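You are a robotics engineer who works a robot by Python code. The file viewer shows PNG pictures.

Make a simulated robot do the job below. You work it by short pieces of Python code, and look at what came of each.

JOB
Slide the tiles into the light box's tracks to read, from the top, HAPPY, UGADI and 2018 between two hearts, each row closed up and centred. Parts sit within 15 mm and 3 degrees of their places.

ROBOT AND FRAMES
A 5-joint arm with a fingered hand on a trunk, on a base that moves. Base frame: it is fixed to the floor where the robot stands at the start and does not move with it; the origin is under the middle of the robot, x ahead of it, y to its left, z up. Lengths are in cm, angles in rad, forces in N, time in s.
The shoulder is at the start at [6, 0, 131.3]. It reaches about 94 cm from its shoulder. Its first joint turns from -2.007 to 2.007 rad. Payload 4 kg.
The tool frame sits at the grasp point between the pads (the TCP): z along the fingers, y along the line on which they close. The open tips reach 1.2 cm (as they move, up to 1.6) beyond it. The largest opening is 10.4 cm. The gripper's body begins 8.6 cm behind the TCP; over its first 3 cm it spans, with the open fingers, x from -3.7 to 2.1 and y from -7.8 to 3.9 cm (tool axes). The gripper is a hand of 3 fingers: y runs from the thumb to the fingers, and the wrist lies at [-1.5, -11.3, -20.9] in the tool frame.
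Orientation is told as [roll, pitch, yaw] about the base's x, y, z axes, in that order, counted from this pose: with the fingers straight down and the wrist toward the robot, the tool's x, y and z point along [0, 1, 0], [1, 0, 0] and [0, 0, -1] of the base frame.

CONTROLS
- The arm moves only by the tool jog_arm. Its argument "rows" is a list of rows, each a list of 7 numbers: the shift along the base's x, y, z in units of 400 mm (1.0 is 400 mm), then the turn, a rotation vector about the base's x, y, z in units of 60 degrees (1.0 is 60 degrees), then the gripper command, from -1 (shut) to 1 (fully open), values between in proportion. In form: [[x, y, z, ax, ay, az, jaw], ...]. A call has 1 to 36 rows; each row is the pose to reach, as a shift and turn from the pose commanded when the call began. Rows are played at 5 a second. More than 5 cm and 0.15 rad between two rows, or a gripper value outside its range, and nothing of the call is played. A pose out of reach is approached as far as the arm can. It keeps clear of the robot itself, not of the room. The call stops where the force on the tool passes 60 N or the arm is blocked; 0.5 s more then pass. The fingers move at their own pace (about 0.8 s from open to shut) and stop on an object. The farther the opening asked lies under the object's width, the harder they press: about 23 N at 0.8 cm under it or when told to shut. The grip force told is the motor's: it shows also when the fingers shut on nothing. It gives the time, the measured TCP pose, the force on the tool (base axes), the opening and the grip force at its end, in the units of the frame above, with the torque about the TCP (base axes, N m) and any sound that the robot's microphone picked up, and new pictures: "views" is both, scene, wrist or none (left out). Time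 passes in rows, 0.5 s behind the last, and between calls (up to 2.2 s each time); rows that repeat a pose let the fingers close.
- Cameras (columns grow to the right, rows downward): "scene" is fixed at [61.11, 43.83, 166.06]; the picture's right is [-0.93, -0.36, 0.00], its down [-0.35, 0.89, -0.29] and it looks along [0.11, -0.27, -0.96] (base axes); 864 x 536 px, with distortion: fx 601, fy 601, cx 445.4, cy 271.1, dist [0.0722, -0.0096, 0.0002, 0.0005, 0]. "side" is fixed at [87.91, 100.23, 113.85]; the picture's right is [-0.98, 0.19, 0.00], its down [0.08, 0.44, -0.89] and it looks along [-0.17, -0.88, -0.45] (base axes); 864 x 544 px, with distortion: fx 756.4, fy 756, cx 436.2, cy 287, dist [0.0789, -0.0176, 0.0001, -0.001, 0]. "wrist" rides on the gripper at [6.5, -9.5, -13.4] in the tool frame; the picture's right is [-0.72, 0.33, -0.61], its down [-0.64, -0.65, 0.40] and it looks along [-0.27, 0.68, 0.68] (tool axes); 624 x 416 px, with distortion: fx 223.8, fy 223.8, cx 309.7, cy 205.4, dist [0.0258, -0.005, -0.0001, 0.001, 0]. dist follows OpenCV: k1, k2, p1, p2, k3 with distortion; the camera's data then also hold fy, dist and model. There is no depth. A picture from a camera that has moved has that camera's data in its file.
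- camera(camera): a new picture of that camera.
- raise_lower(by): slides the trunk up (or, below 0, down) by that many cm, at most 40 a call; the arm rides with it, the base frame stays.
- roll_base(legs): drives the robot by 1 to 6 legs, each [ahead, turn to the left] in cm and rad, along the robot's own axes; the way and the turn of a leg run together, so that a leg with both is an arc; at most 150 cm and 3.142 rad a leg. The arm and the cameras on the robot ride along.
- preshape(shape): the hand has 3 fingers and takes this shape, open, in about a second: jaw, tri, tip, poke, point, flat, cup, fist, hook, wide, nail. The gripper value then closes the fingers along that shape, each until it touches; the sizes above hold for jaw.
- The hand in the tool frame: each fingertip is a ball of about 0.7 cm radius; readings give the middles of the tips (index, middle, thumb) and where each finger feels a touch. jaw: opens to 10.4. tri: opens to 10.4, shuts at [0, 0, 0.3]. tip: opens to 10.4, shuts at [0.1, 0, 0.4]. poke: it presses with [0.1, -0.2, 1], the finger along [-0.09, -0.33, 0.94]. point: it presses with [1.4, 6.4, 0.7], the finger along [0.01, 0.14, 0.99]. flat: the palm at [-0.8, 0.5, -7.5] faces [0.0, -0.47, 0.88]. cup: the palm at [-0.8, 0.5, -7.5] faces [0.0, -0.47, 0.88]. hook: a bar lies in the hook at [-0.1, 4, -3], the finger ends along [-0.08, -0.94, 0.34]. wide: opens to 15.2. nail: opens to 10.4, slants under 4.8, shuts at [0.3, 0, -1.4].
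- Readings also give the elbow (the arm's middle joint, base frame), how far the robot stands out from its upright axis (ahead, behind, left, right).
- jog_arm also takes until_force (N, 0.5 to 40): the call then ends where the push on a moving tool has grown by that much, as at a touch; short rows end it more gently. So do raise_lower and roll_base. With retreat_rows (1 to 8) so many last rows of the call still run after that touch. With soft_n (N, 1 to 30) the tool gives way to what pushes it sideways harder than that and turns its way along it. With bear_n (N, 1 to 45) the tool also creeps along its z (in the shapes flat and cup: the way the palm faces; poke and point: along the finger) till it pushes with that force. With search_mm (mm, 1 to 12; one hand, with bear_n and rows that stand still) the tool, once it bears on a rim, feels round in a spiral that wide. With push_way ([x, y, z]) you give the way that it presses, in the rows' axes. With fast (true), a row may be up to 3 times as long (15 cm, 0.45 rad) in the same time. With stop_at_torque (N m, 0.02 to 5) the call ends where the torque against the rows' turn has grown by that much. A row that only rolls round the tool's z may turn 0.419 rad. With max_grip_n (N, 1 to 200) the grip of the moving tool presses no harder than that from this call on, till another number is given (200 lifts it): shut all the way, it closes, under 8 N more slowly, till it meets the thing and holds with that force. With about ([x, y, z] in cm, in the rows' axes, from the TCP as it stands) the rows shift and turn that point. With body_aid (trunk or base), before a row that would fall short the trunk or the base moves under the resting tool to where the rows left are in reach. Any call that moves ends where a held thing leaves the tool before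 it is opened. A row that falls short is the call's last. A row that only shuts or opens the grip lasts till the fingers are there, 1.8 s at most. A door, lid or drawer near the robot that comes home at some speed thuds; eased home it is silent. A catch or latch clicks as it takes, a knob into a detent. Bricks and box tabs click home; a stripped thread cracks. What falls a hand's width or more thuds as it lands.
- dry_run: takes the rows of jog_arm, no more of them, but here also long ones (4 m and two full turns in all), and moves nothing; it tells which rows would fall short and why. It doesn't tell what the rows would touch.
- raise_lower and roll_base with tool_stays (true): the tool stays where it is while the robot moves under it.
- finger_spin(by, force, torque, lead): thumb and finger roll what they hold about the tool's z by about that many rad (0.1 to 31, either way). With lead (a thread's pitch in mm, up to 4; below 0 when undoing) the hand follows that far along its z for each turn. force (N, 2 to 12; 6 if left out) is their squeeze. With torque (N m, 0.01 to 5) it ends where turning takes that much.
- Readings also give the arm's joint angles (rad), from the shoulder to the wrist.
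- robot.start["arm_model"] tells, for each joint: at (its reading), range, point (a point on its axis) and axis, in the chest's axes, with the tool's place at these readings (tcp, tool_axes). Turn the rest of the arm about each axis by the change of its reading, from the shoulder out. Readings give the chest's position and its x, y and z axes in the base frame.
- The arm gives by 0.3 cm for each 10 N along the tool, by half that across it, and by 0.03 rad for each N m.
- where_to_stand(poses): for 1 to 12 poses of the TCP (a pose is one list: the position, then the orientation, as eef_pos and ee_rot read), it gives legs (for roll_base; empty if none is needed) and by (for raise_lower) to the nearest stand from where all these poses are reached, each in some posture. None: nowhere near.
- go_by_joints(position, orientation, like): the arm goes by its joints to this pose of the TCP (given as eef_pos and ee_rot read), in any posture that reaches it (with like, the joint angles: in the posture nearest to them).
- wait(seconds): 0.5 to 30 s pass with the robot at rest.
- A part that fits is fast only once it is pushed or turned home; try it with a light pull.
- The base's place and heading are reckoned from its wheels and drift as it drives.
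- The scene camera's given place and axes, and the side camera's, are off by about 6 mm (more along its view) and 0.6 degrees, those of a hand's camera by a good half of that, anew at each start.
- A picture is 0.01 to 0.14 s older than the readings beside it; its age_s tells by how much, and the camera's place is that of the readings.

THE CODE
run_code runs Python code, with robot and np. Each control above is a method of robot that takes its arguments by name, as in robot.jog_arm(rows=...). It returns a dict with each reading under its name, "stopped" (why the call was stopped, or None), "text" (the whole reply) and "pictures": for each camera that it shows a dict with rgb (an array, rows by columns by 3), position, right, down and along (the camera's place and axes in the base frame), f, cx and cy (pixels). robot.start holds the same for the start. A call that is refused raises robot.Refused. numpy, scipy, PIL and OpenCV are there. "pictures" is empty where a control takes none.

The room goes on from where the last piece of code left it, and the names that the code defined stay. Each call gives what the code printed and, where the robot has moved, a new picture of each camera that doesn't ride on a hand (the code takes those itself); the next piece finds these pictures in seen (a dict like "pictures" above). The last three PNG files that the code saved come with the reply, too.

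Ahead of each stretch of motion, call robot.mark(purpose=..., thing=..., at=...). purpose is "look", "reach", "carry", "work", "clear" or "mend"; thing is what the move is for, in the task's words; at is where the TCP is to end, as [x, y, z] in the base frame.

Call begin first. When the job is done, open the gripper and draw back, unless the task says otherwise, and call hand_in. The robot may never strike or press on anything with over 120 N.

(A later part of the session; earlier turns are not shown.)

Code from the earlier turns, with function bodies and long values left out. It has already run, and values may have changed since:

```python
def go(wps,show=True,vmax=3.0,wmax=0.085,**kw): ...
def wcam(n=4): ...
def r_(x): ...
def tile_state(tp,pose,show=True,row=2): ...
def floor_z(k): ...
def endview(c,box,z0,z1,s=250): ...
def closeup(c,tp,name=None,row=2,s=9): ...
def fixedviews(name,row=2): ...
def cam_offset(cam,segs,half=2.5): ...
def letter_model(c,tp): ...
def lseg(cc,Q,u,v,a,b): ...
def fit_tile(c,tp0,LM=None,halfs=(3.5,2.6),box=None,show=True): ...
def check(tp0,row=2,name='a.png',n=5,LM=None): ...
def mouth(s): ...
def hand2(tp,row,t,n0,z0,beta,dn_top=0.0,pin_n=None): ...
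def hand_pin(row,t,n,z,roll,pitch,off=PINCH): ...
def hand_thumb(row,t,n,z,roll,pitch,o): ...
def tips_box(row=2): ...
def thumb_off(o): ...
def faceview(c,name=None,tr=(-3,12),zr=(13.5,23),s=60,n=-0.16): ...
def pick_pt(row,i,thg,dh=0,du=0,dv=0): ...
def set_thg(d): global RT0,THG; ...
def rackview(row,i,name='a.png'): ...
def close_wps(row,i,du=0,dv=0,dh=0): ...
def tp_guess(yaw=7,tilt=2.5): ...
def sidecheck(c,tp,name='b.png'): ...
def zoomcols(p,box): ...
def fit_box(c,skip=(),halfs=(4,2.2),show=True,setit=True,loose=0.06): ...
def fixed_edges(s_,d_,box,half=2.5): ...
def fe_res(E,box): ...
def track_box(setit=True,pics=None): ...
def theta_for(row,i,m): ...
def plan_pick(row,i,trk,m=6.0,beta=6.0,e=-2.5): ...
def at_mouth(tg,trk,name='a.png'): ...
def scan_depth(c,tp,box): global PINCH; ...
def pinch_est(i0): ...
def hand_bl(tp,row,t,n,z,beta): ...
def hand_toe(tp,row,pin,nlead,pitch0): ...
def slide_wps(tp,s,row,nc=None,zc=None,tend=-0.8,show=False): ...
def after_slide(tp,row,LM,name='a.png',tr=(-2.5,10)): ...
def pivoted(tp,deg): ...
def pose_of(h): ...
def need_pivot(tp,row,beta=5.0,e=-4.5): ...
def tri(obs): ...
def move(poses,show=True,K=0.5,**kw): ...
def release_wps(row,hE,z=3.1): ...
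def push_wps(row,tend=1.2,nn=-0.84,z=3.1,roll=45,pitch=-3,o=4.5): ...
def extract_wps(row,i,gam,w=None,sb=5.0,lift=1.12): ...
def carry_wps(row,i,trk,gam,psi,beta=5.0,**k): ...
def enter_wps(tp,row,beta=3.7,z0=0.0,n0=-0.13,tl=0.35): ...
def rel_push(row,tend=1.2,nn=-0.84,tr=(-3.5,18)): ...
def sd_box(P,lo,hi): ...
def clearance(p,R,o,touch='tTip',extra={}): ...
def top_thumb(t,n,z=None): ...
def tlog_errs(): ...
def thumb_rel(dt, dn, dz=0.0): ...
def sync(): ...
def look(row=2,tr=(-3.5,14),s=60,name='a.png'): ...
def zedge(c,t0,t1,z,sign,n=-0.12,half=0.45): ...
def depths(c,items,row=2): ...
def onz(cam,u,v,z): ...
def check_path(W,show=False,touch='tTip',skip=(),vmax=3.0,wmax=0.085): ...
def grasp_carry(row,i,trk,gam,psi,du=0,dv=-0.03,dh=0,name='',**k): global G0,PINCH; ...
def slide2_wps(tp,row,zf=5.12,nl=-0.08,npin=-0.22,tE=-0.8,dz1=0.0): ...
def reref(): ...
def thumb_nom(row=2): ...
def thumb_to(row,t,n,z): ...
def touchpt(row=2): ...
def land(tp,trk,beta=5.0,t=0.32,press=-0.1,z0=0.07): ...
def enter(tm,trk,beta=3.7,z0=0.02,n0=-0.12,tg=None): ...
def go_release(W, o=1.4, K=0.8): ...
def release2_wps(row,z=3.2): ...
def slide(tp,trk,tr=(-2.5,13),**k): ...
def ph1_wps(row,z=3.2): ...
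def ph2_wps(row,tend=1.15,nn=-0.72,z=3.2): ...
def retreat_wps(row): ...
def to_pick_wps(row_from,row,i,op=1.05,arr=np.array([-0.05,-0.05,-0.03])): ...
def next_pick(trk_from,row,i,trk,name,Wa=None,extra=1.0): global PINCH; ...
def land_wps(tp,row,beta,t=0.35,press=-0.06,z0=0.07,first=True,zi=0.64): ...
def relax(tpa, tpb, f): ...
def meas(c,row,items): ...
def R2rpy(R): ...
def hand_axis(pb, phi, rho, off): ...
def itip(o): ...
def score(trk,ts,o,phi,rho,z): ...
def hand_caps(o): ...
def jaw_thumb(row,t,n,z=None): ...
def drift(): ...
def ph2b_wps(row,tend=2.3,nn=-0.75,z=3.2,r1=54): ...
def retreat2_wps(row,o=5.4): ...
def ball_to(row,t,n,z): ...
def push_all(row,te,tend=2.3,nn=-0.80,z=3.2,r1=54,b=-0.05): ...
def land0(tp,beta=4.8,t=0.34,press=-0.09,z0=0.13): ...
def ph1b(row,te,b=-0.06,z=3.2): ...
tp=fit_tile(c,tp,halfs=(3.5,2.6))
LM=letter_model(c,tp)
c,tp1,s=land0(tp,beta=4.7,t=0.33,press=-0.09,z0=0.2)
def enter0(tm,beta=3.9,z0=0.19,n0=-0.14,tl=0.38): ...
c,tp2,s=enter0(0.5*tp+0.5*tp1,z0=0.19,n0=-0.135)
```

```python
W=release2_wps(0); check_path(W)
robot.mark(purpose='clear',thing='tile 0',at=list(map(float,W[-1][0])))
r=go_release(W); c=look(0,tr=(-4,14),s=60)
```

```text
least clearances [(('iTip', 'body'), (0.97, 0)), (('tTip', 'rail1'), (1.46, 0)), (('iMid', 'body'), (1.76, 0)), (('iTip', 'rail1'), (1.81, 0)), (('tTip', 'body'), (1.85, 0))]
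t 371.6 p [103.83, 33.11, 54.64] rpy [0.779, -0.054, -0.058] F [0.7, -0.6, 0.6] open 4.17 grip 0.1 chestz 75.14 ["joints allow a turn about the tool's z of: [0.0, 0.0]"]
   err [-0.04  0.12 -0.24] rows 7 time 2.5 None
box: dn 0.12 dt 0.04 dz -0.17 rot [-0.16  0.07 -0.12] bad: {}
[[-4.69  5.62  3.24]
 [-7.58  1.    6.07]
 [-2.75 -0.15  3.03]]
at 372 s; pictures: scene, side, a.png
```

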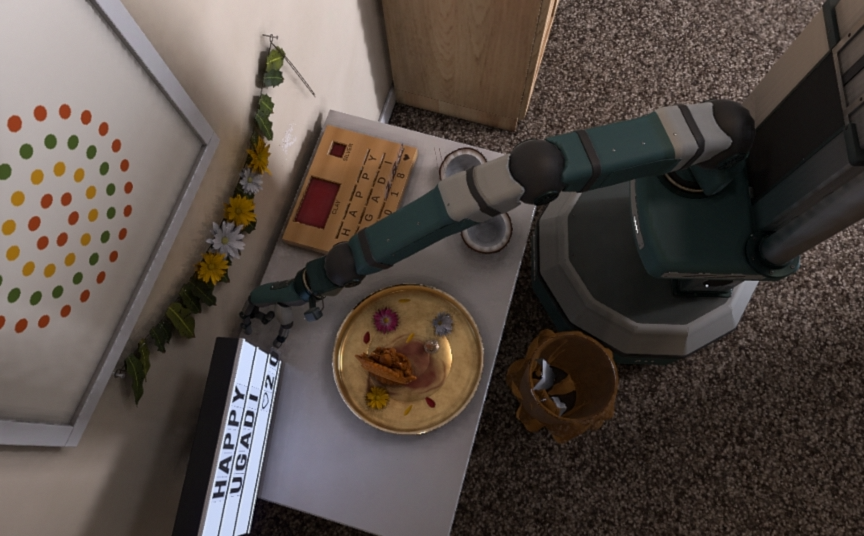

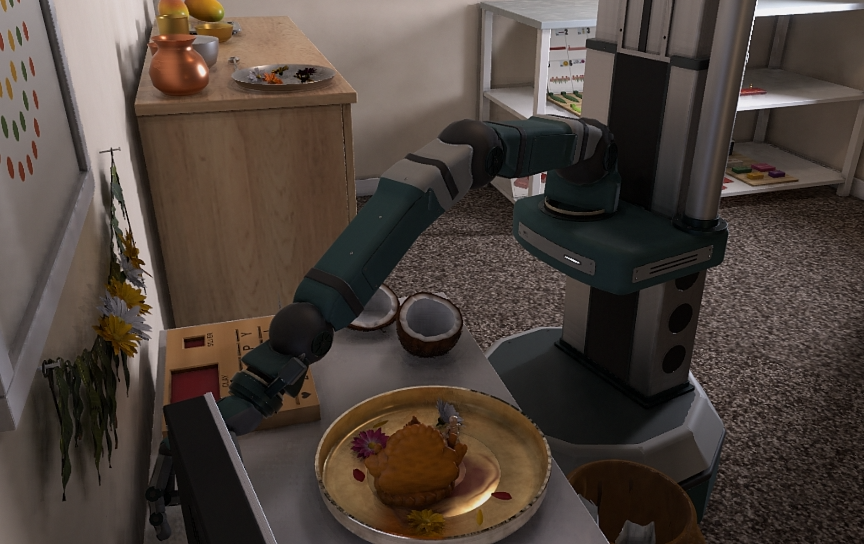

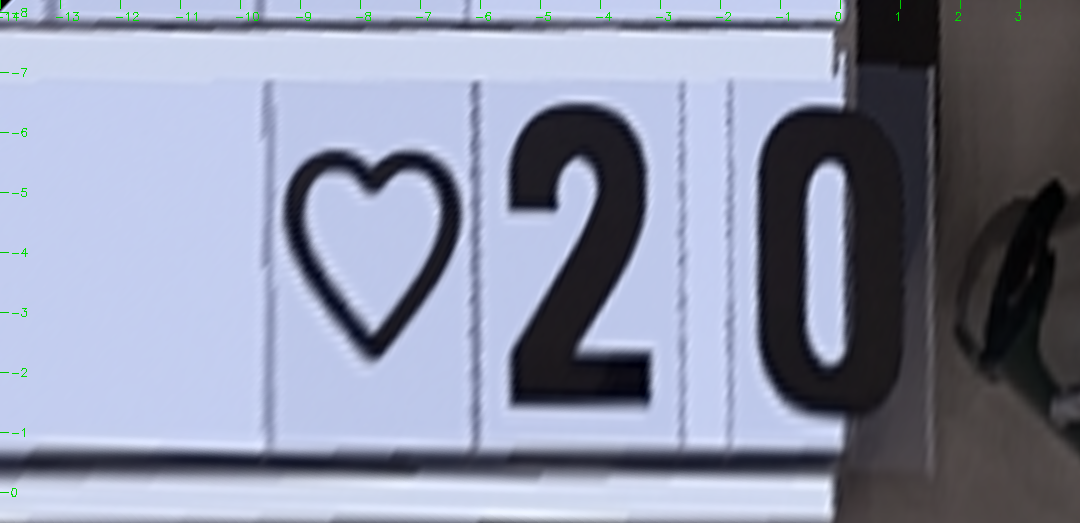

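```python
W=ph1b(0,-1.55,b=-0.02)
robot.mark(purpose='work',thing='tile 0',at=list(map(float,hand_thumb(0,2.3,-0.8,3.2,54,-3,4.5)[0])))
r=go(W,until_force=5,K=0.8); c=look(0,tr=(-4,14),s=60); print(touchpt(0),thumb_nom(0))
```

```text
t 372.8 p [103.28, 34.61, 54.9] rpy [0.788, -0.052, -0.042] F [0.1, -0.3, -0.5] open 4.17 grip 0.1 chestz 75.14 ["joints allow a turn about the tool's z of: [0.0, 0.0]"]
   err [ 0.16 -0.18  0.09] [ 0.12 -0.   -0.13] tips [[-0.05, 2.95, 0.42], [-0.91, -0.37, -4.68], [0.05, -3.14, 0.35]] stopped None
box: dn 0.15 dt -0.05 dz -0.05 rot [-0.01  0.03 -0.08] bad: {}
[[-2.92  5.47  3.35]
 [-5.9   0.89  6.16]
 [-1.07 -0.33  3.15]]
None [-1.14 -0.28  3.17]
at 373 s; pictures: scene, side, a.png
```

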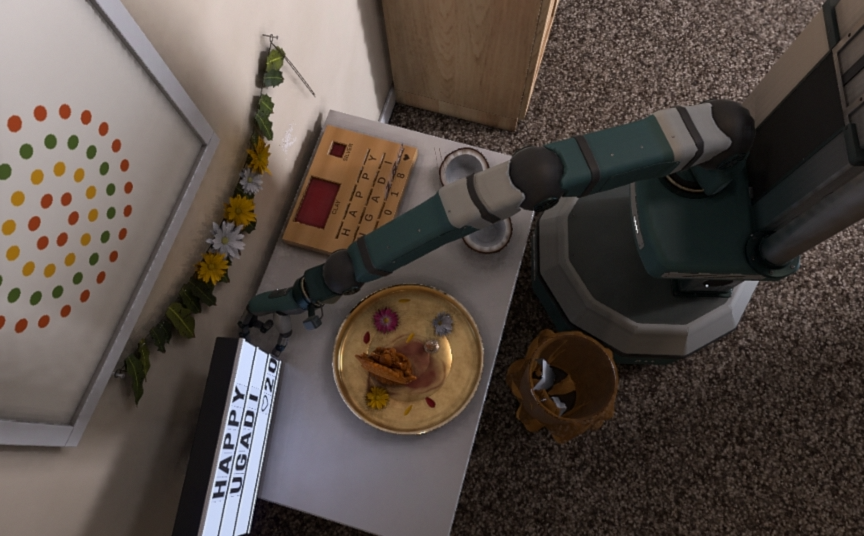

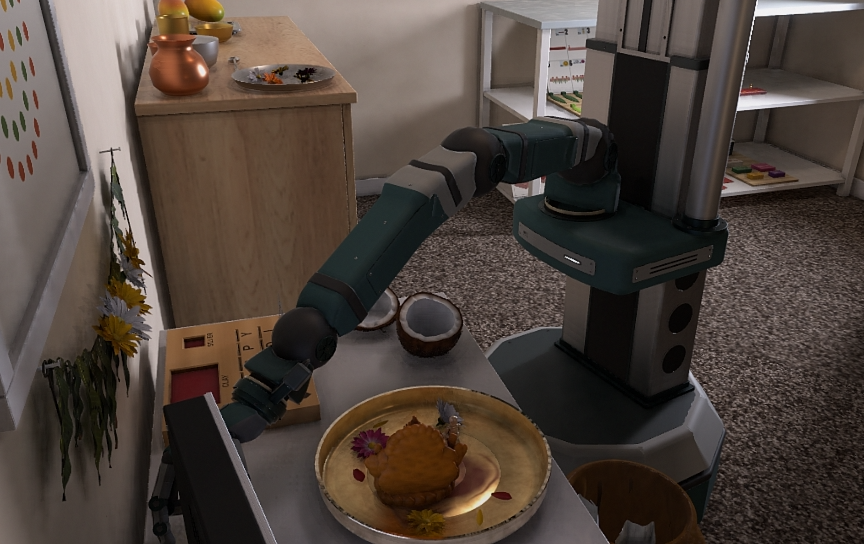

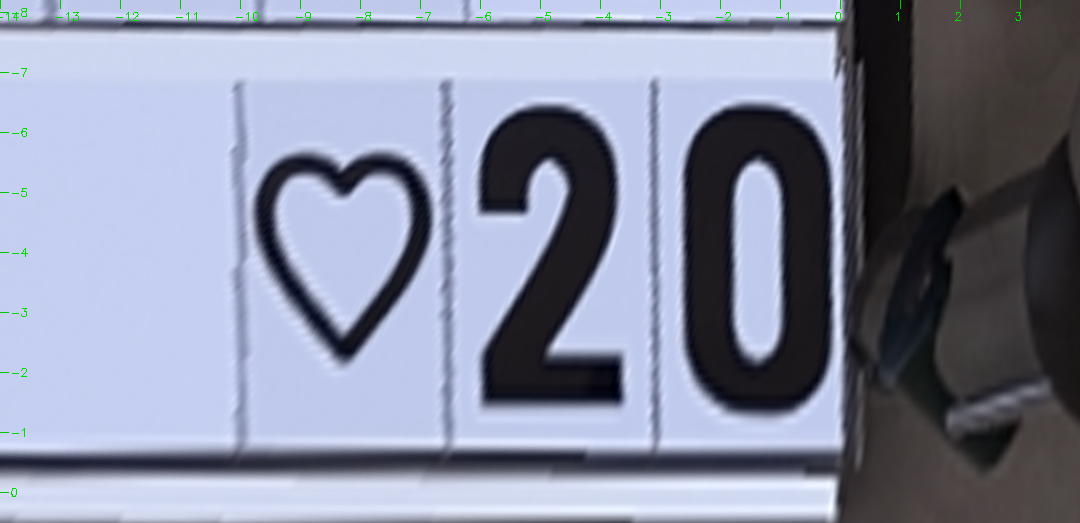

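```python
W=[(*hand_thumb(0,-0.6,-0.62,3.15,45,-3,4.5),1)]+ph2b_wps(0,nn=-0.76,z=3.1)[1:]; check_path(W)
r=go(W,until_force=5,K=0.8); c=look(0,tr=(-4,15),s=58); print(touchpt(0),thumb_nom(0))
```

```text
least clearances [(('iTip', 'body'), (0.45, 4)), (('tTip', 'body'), (0.85, 5)), (('iMid', 'body'), (0.94, 5)), (('wrist', 'idol'), (1.03, 5)), (('mTip', 'body'), (1.23, 5))]
t 374.7 p [101.92, 37.63, 54.85] rpy [0.938, -0.054, -0.075] F [-0.9, -0.4, -0.2] open 4.3 grip 0.1 chestz 75.14 ['touch: [-, -, [0.19, -2.58, 0.8]]', "joints allow a turn about the tool's z of: [0.0, 0.0]"]
   err [ 0.05 -0.06  0.09] [-0.26 -0.05  0.1 ] tips [[-0.05, 2.95, 0.42], [-0.91, -0.37, -4.68], [0.01, -3.06, 0.39]] stopped None
box: dn 0.22 dt -0.08 dz -0.02 rot [-0.11  0.06  0.  ] bad: {'back': -0.43}
[[ 0.31  4.89  3.35]
 [-2.9   0.11  5.48]
 [ 2.32 -0.77  3.09]]
[array([ 2.58, -0.16,  3.02])] [ 2.27 -0.8   3.16]
at 375 s; pictures: scene, side, a.png
```

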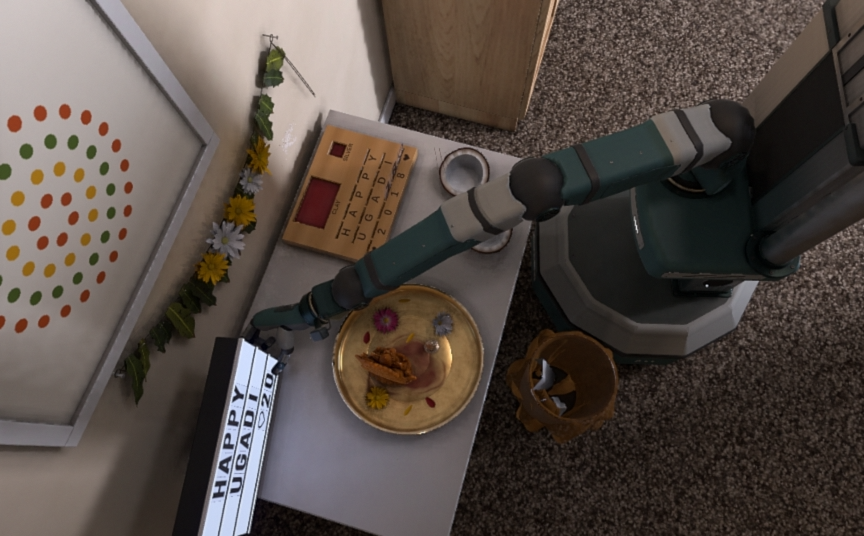

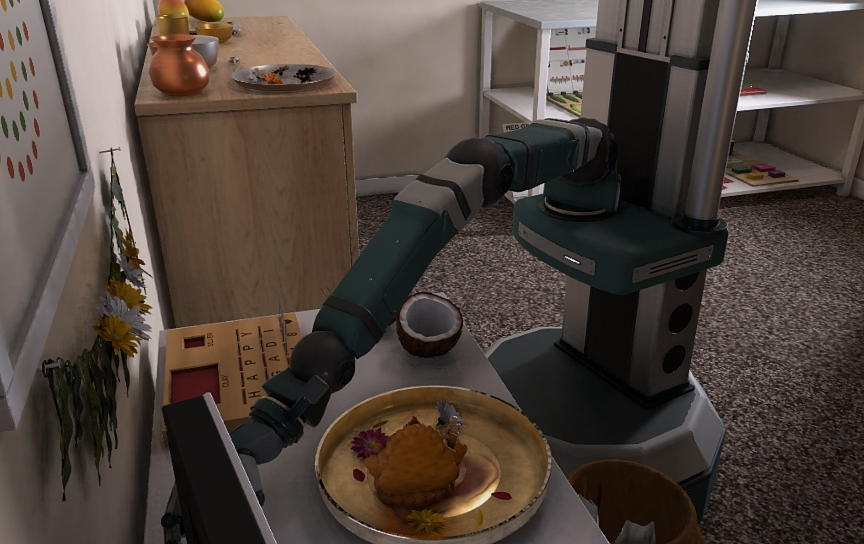

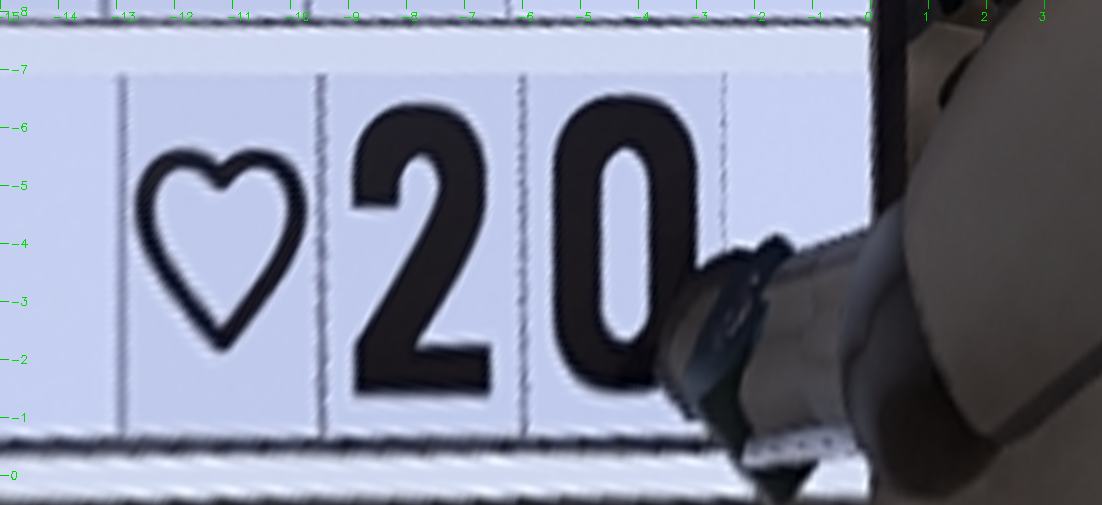

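```python
sync(); Wa=retreat2_wps(0,o=5.3)
gam,psi=next_pick(0,2,3,0,'tile 1',Wa=Wa,extra=2.0)
```

```text
theta 14.5 gamma 13.7
least clearances [(('iTip', 'rack'), (-2.42, 23)), (('iMid', 'rack'), (-1.39, 23)), (('tTip', 'rack'), (-0.07, 21)), (('mMid', 'rack'), (0.37, 23)), (('mTip', 'rack'), (0.37, 23))]
t 380.2 p [92.96, -3.84, 57.32] rpy [0.259, -0.003, -0.034] F [-0.5, 0.3, 0.3] open 1.02 grip 0.1 chestz 75.14 ["joints allow a turn about the tool's z of: [0.0, 0.0]"]
   err [-0.12  0.32 -0.02] [ 0.33 -0.22  0.01] tips [[0.07, 1.19, 0.42], [-0.91, -0.37, -4.68], [-0.06, -1.22, 0.26]] stopped None
pinch in rack [2.85 1.27 3.56] slot ('1', 2.155, 1.31) misalign 6.1
box moved: n 1.469 t 1.739 yaw 2.86 {}
at 380 s; pictures: scene, side, a.png
```

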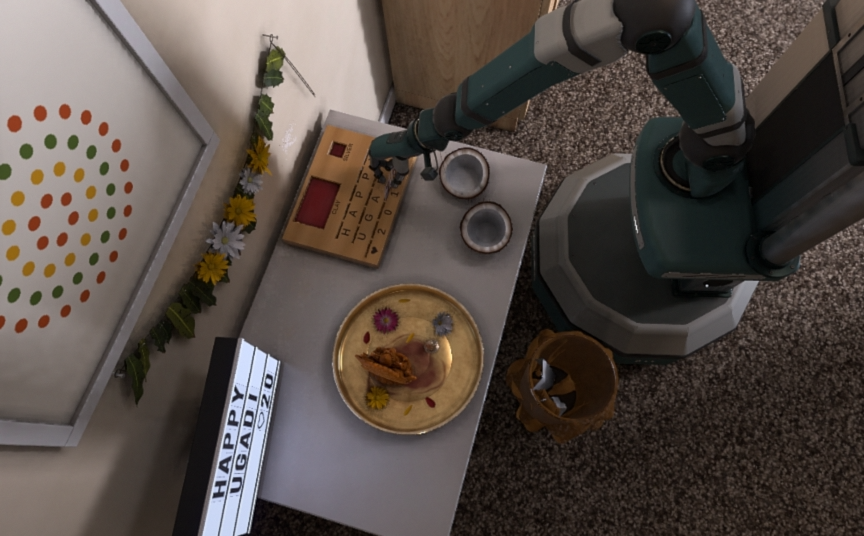

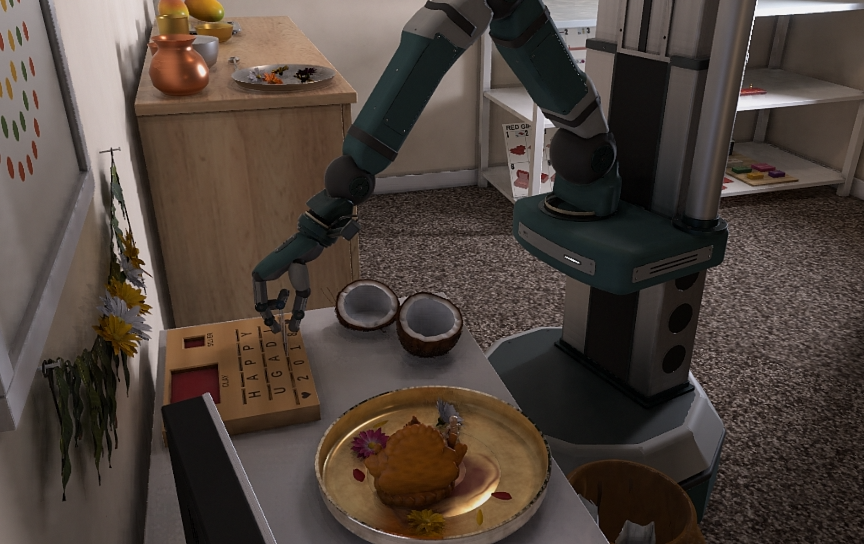

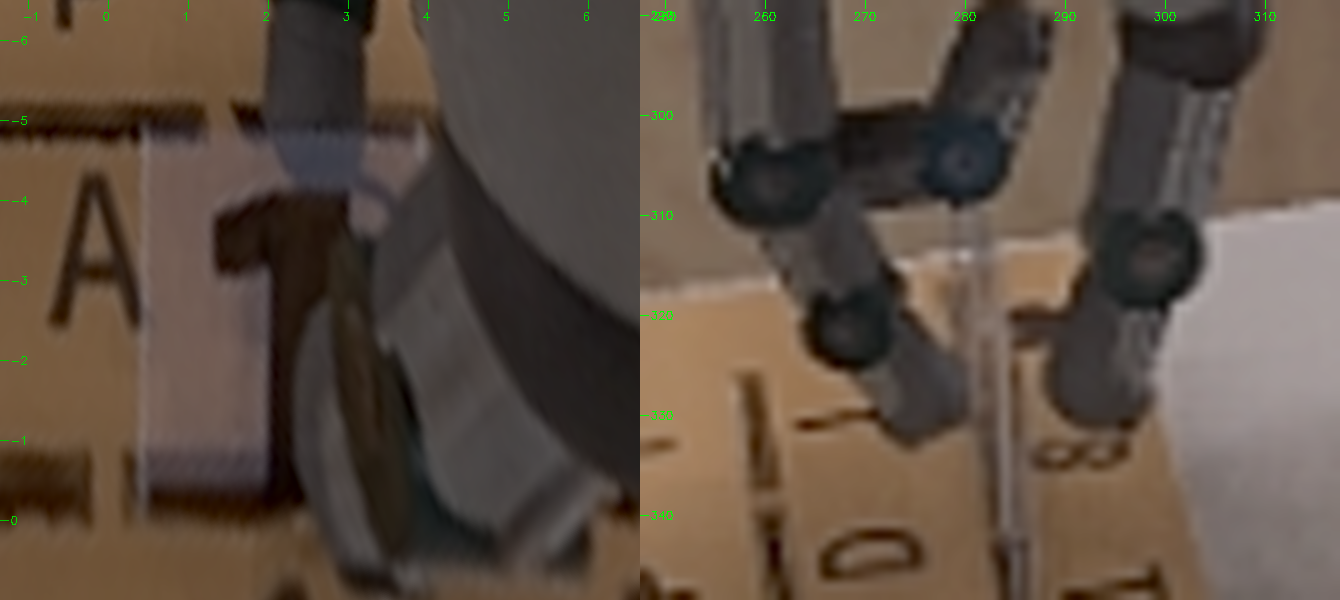

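```python
c,tp,tg=grasp_carry(2,3,0,gam,psi,du=0.08,dv=0.02,dh=0.03,name='tile 1',sb=5.8)
c=wcam(12); fit_box(c); tp=fit_tile(c,tp,halfs=(3.5,2.6)); s=tile_state(tp,c['pose'],row=0); LM=letter_model(c,tp)
```

```text
t 381.6 p [92.96, -4.27, 57.37] rpy [0.25, 0.004, -0.036] F [0.0, -0.1, 0.8] open 0.0 grip 2.9 chestz 75.14 ['mean force: [-0.29, 0.53, 0.42]', 'touch: [[0.13, 0.25, 0.4], -, [-0.01, 0.06, 0.2]]', "joints allow a turn about the tool's z of: [0.0, 0.0]"]
   err [-0.08  0.02  0.03] [-0.09  0.24 -0.03] tips [[0.15, 0.7, 0.37], [-0.85, -0.31, -5.22], [-0.04, -0.48, 0.31]] stopped None
pinch in rack [3.28 1.25 3.61] slot ('1', 2.155, 1.31) misalign 6.3
PINCH [0.08 0.15 0.32]
extract: w 2.78 sideways -1.75
least clearances [(('iTip', 'rack'), (-1.77, 0)), (('iMid', 'rack'), (-0.91, 0)), (('tTip', 'rack'), (-0.7, 4)), (('tMid', 'rack'), (0.73, 0)), (('mTip', 'rack'), (0.86, 0))]
t 386.6 p [100.29, 31.78, 56.93] rpy [0.617, -0.015, 0.038] F [-0.1, 1.2, 0.0] open 0.0 grip 3.3 chestz 75.14 ['touch: [[0.09, 0.21, 0.42], -, [0.09, 0.09, 0.39]]', "joints allow a turn about the tool's z of: [0.0, 0.0]"]
   err [0.19 0.11 0.03] [-0.04 -0.13  0.06] tips [[0.15, 0.7, 0.37], [-0.89, -0.22, -5.22], [-0.02, -0.52, 0.38]] stopped None
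PINCH [0.09 0.15 0.35]
box: dn 0.07 dt -0.04 dz -0.10 rot [-0.06  0.02 -0.09] bad: {}
tile: in-plane -15.0 tilt 1.5 yaw 5.7 | pinch 0.60 from right, 1.62 from top | mad 0.10 out 1 n [9, 5, 8, 8] 0
  BL [-0.82 -0.36  0.67] TL [-1.45 -0.62  7.25] pinch [-4.05 -0.91  5.36] beta 5.5 toe-out -7.3
beta 3.5 toe-out -5.8 [32.97  0.56]
beta 5 toe-out -7.0 [34.48  0.71]
box: dn 0.07 dt -0.04 dz -0.10 rot [-0.06  0.02 -0.09] bad: {}
tile: in-plane -15.0 tilt 1.5 yaw 5.6 | pinch 0.60 from right, 1.62 from top | mad 0.09 out 0 n [9, 5, 8, 8] 0
  BL [-0.82 -0.37  0.67] TL [-1.45 -0.62  7.26] pinch [-4.05 -0.91  5.36] beta 5.5 toe-out -7.3
at 387 s; pictures: scene, side, b.png, a.png
```

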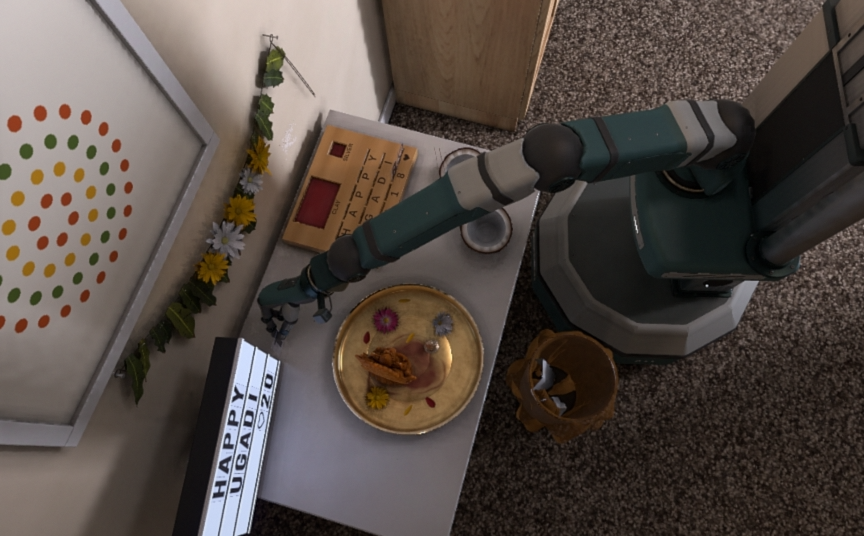

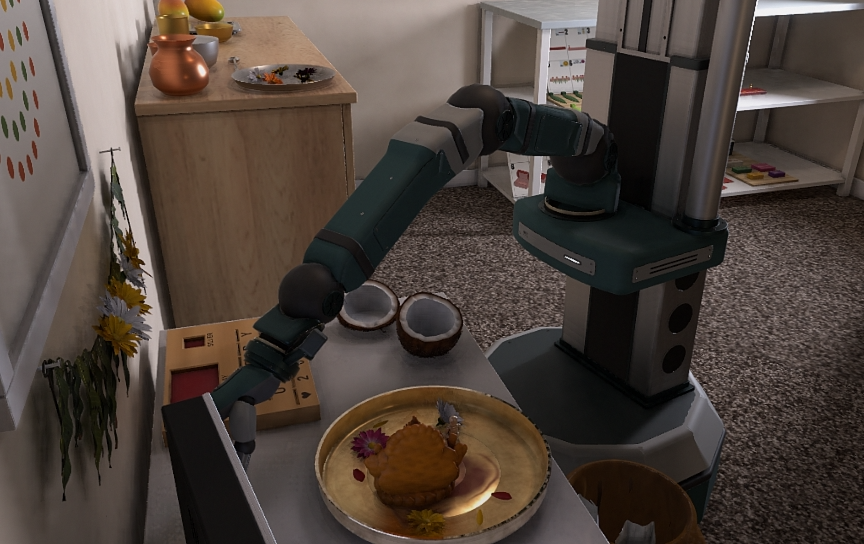

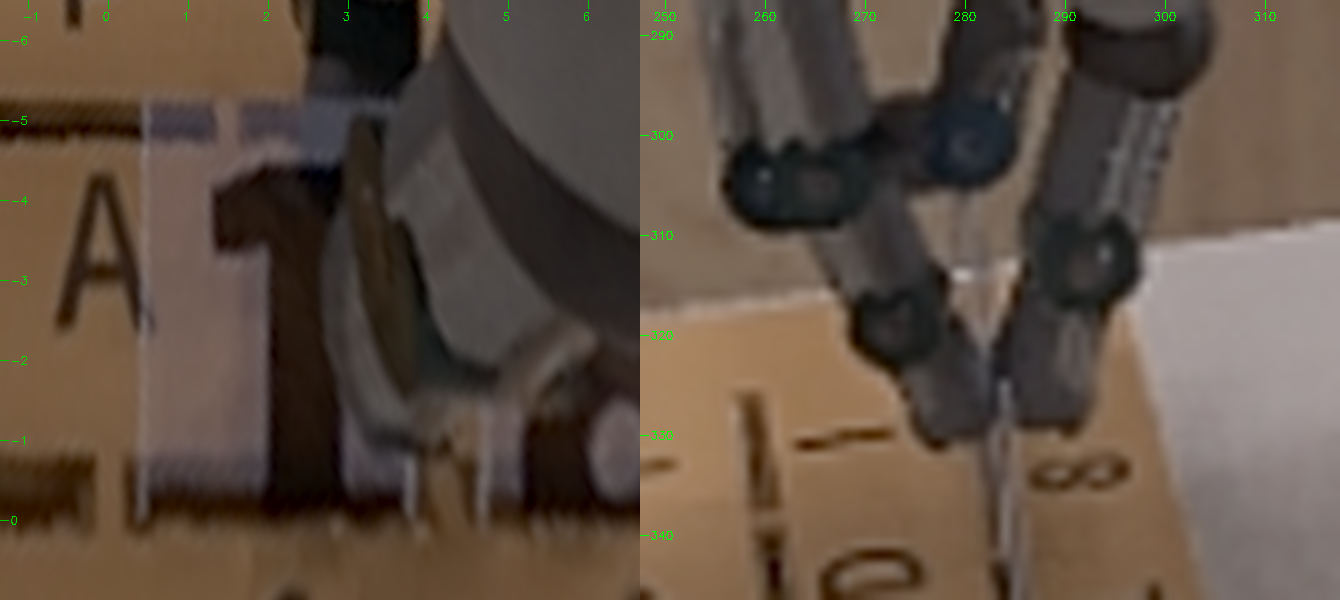

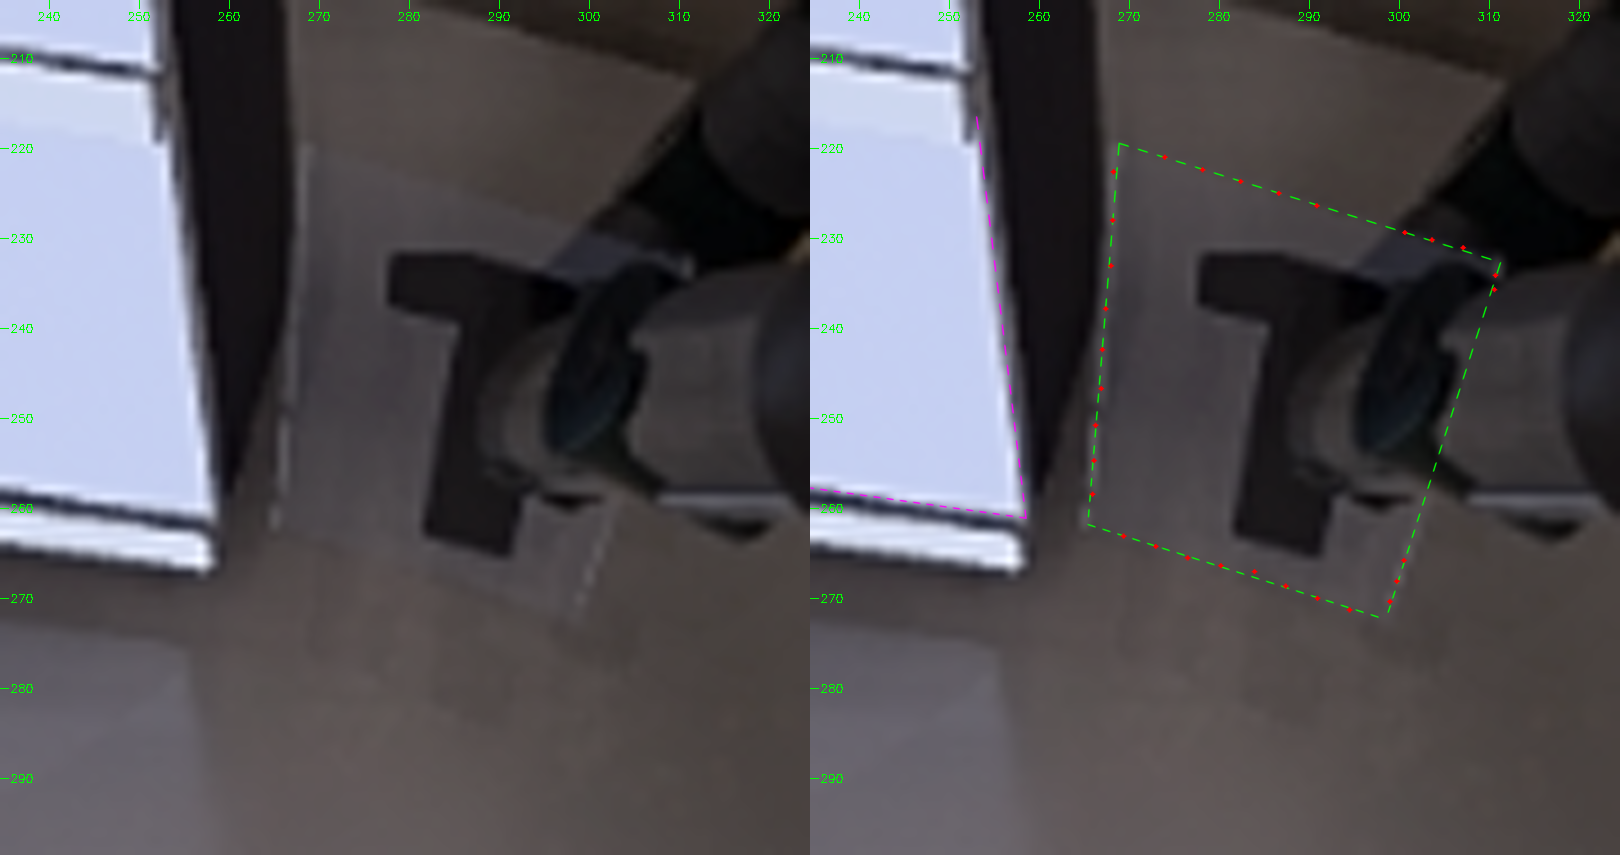

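```python
c,tp1,s=land0(tp,beta=4.4,t=0.31,press=-0.08,z0=0.2)
```

```text
t 388.5 p [100.36, 33.14, 56.39] rpy [0.598, 0.01, 0.049] F [0.7, -0.5, 1.1] open 0.0 grip 3.2 chestz 75.15 ['touch: [[0.17, 0.19, 0.43], -, [0.01, 0.04, 0.25]]', "joints allow a turn about the tool's z of: [0.0, 0.0]"]
   err [-0.12 -0.04 -0.15] [ 0.36  0.01 -0.28] tips [[0.15, 0.7, 0.37], [-0.89, -0.22, -5.22], [0.0, -0.51, 0.4]] stopped None
box: dn 0.13 dt 0.02 dz -0.19 rot [-0.06  0.03 -0.09] bad: {}
tile: in-plane -14.3 tilt 1.3 yaw 7.1 | pinch 0.64 from right, 1.68 from top | mad 0.05 out 0 n [0, 5, 8, 6] 18
  BL [ 0.31 -0.22  0.28] TL [-0.31 -0.34  6.87] pinch [-2.87 -0.57  4.94] beta 5.4 toe-out -5.5
(array([ 0.  , -0.25,  0.25]), array([ 0.  , -0.31,  6.9 ]))
at 388 s; pictures: scene, side, a.png
```

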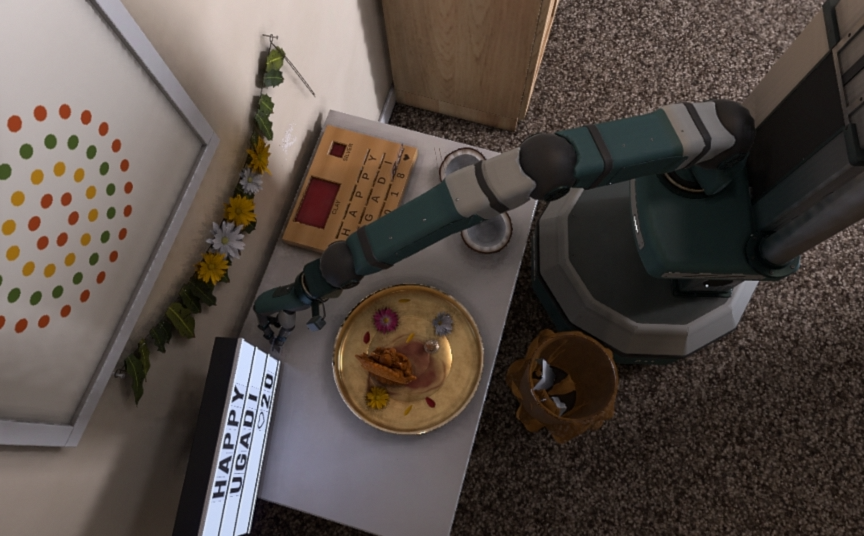

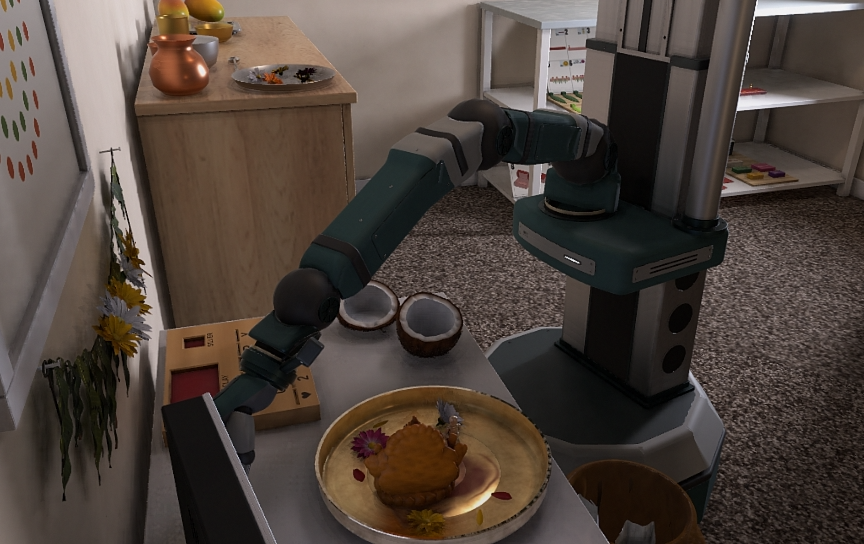

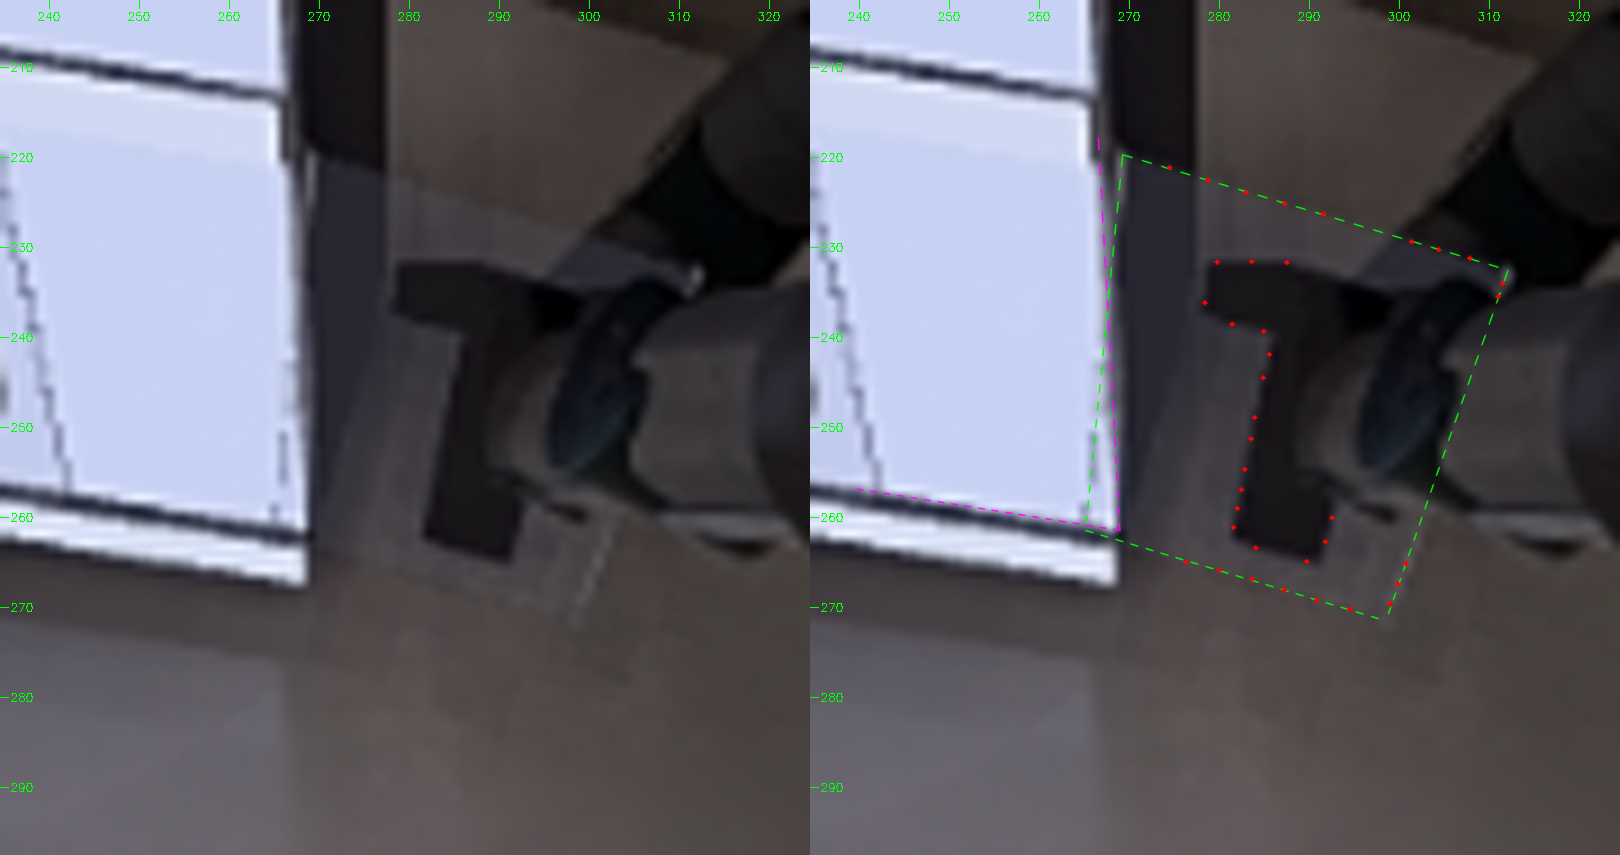

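```python
tm=0.55*tp+0.45*tp1
We=enter_wps(tm,0,beta=3.6,z0=0.27,n0=-0.15,tl=0.38)
r=go(We[:1],until_force=4,K=0.8)
c,tp1b,s=check(tm,0,'a.png',LM=LM,n=8); print(mouth(s))
```

```text
t 389.3 p [100.43, 33.18, 56.52] rpy [0.568, 0.02, 0.068] F [-0.4, -0.7, 2.1] open 0.0 grip 3.1 chestz 75.14 ['touch: [[0.19, 0.24, 0.42], -, [0.05, 0.08, 0.3]]', "joints allow a turn about the tool's z of: [0.0, 0.0]"]
   err [-0.12 -0.08 -0.02] [-0.23  0.29  0.04] tips [[0.15, 0.7, 0.37], [-0.89, -0.22, -5.22], [0.0, -0.51, 0.4]] stopped None
box: dn 0.10 dt 0.00 dz -0.16 rot [-0.07  0.08 -0.06] bad: {}
tile: in-plane -14.5 tilt 1.0 yaw 6.9 | pinch 0.64 from right, 1.66 from top | mad 0.05 out 0 n [0, 5, 8, 7] 18
  BL [ 0.27 -0.23  0.25] TL [-0.15 -0.29  6.86] pinch [-2.77 -0.49  5.02] beta 3.6 toe-out -4.6
(array([ 0.  , -0.25,  0.23]), array([ 0.  , -0.27,  6.86]))
at 389 s; pictures: scene, side, a.png
```

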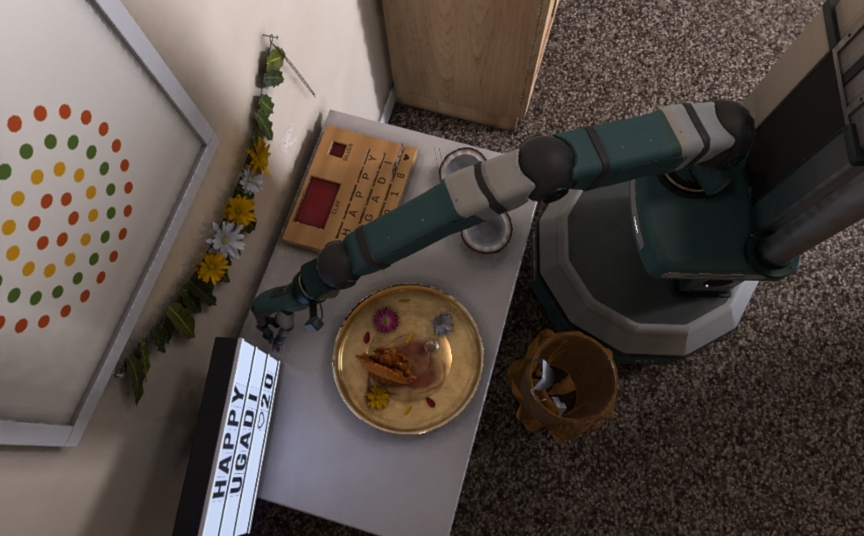

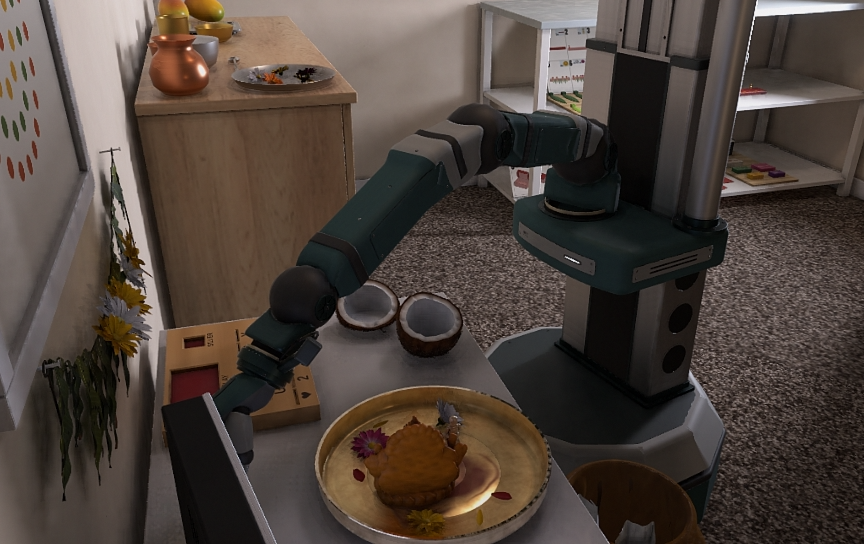

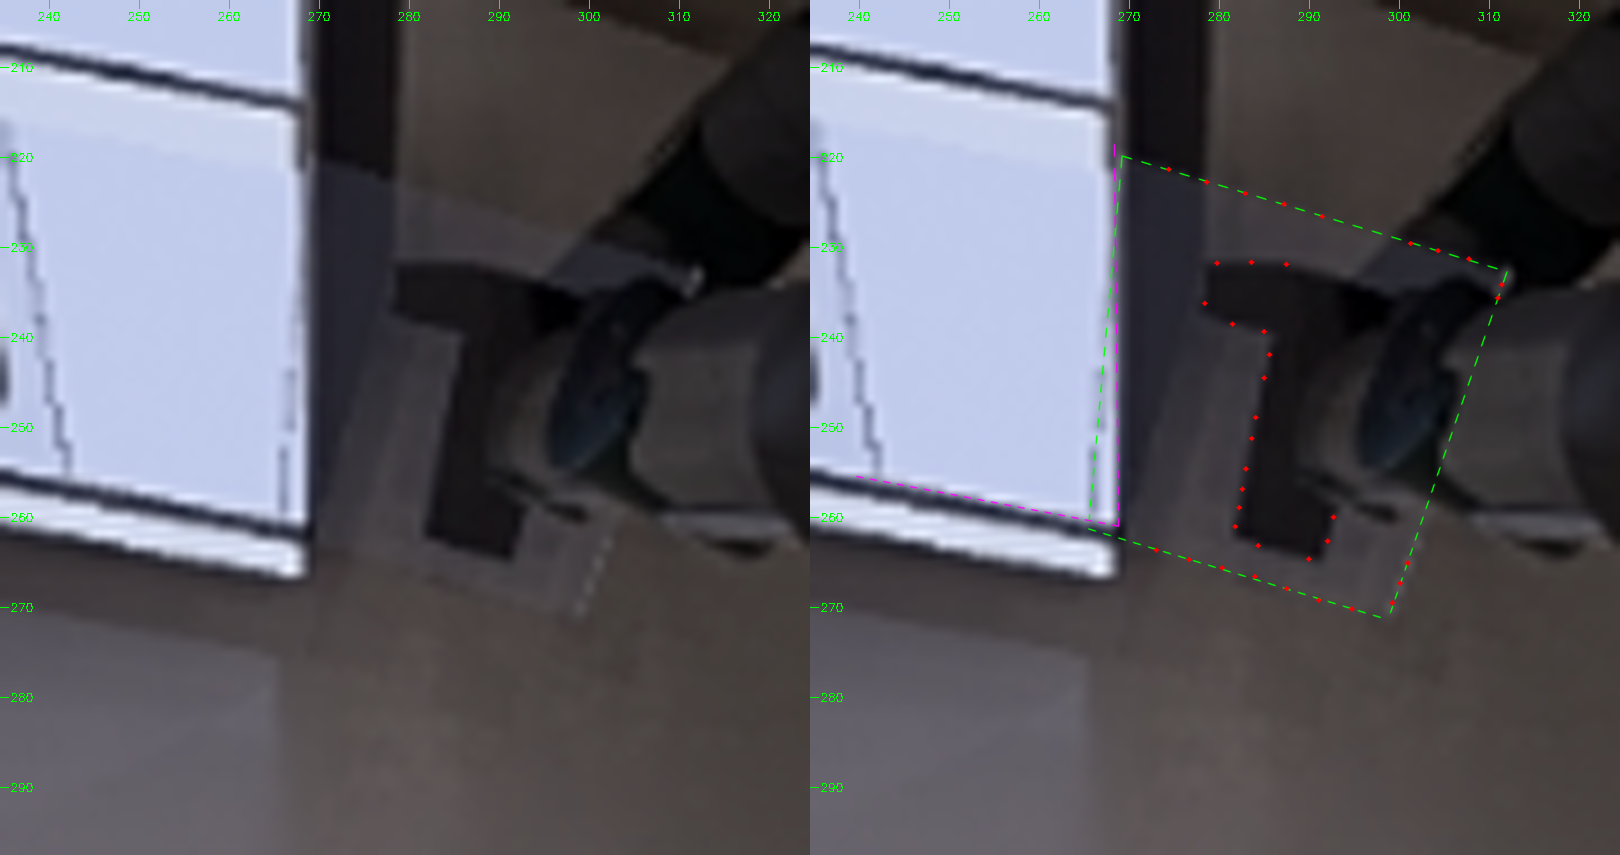

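```python
tm=0.5*tp+0.5*tp1b
We=enter_wps(tm,0,beta=3.7,z0=0.3,n0=-0.13,tl=0.38)
r=go(We[:1],until_force=4,K=0.8)
c,tp1b,s=check(tm,0,'a.png',LM=LM,n=8); print(mouth(s))
```

```text
t 389.9 p [100.6, 33.23, 56.65] rpy [0.568, 0.02, 0.068] F [-0.4, 0.2, 0.2] open 0.0 grip 2.9 chestz 75.14 ['touch: [[0.12, 0.23, 0.38], -, [0.06, 0.04, 0.45]]', "joints allow a turn about the tool's z of: [0.0, 0.0]"]
   err [0.05 0.01 0.06] [-0.31  0.01  0.27] tips [[0.15, 0.7, 0.37], [-0.89, -0.22, -5.22], [0.0, -0.51, 0.4]] stopped None
box: dn 0.17 dt 0.00 dz -0.10 rot [-0.04  0.04 -0.07] bad: {}
tile: in-plane -15.0 tilt 1.9 yaw 7.1 | pinch 0.63 from right, 1.64 from top | mad 0.07 out 0 n [0, 5, 8, 7] 18
  BL [ 0.27 -0.23  0.28] TL [-0.09 -0.18  6.89] pinch [-2.75 -0.4   5.11] beta 3.1 toe-out -4.2
(array([ 0.  , -0.25,  0.27]), array([ 0.  , -0.18,  6.9 ]))
at 390 s; pictures: scene, side, a.png
```

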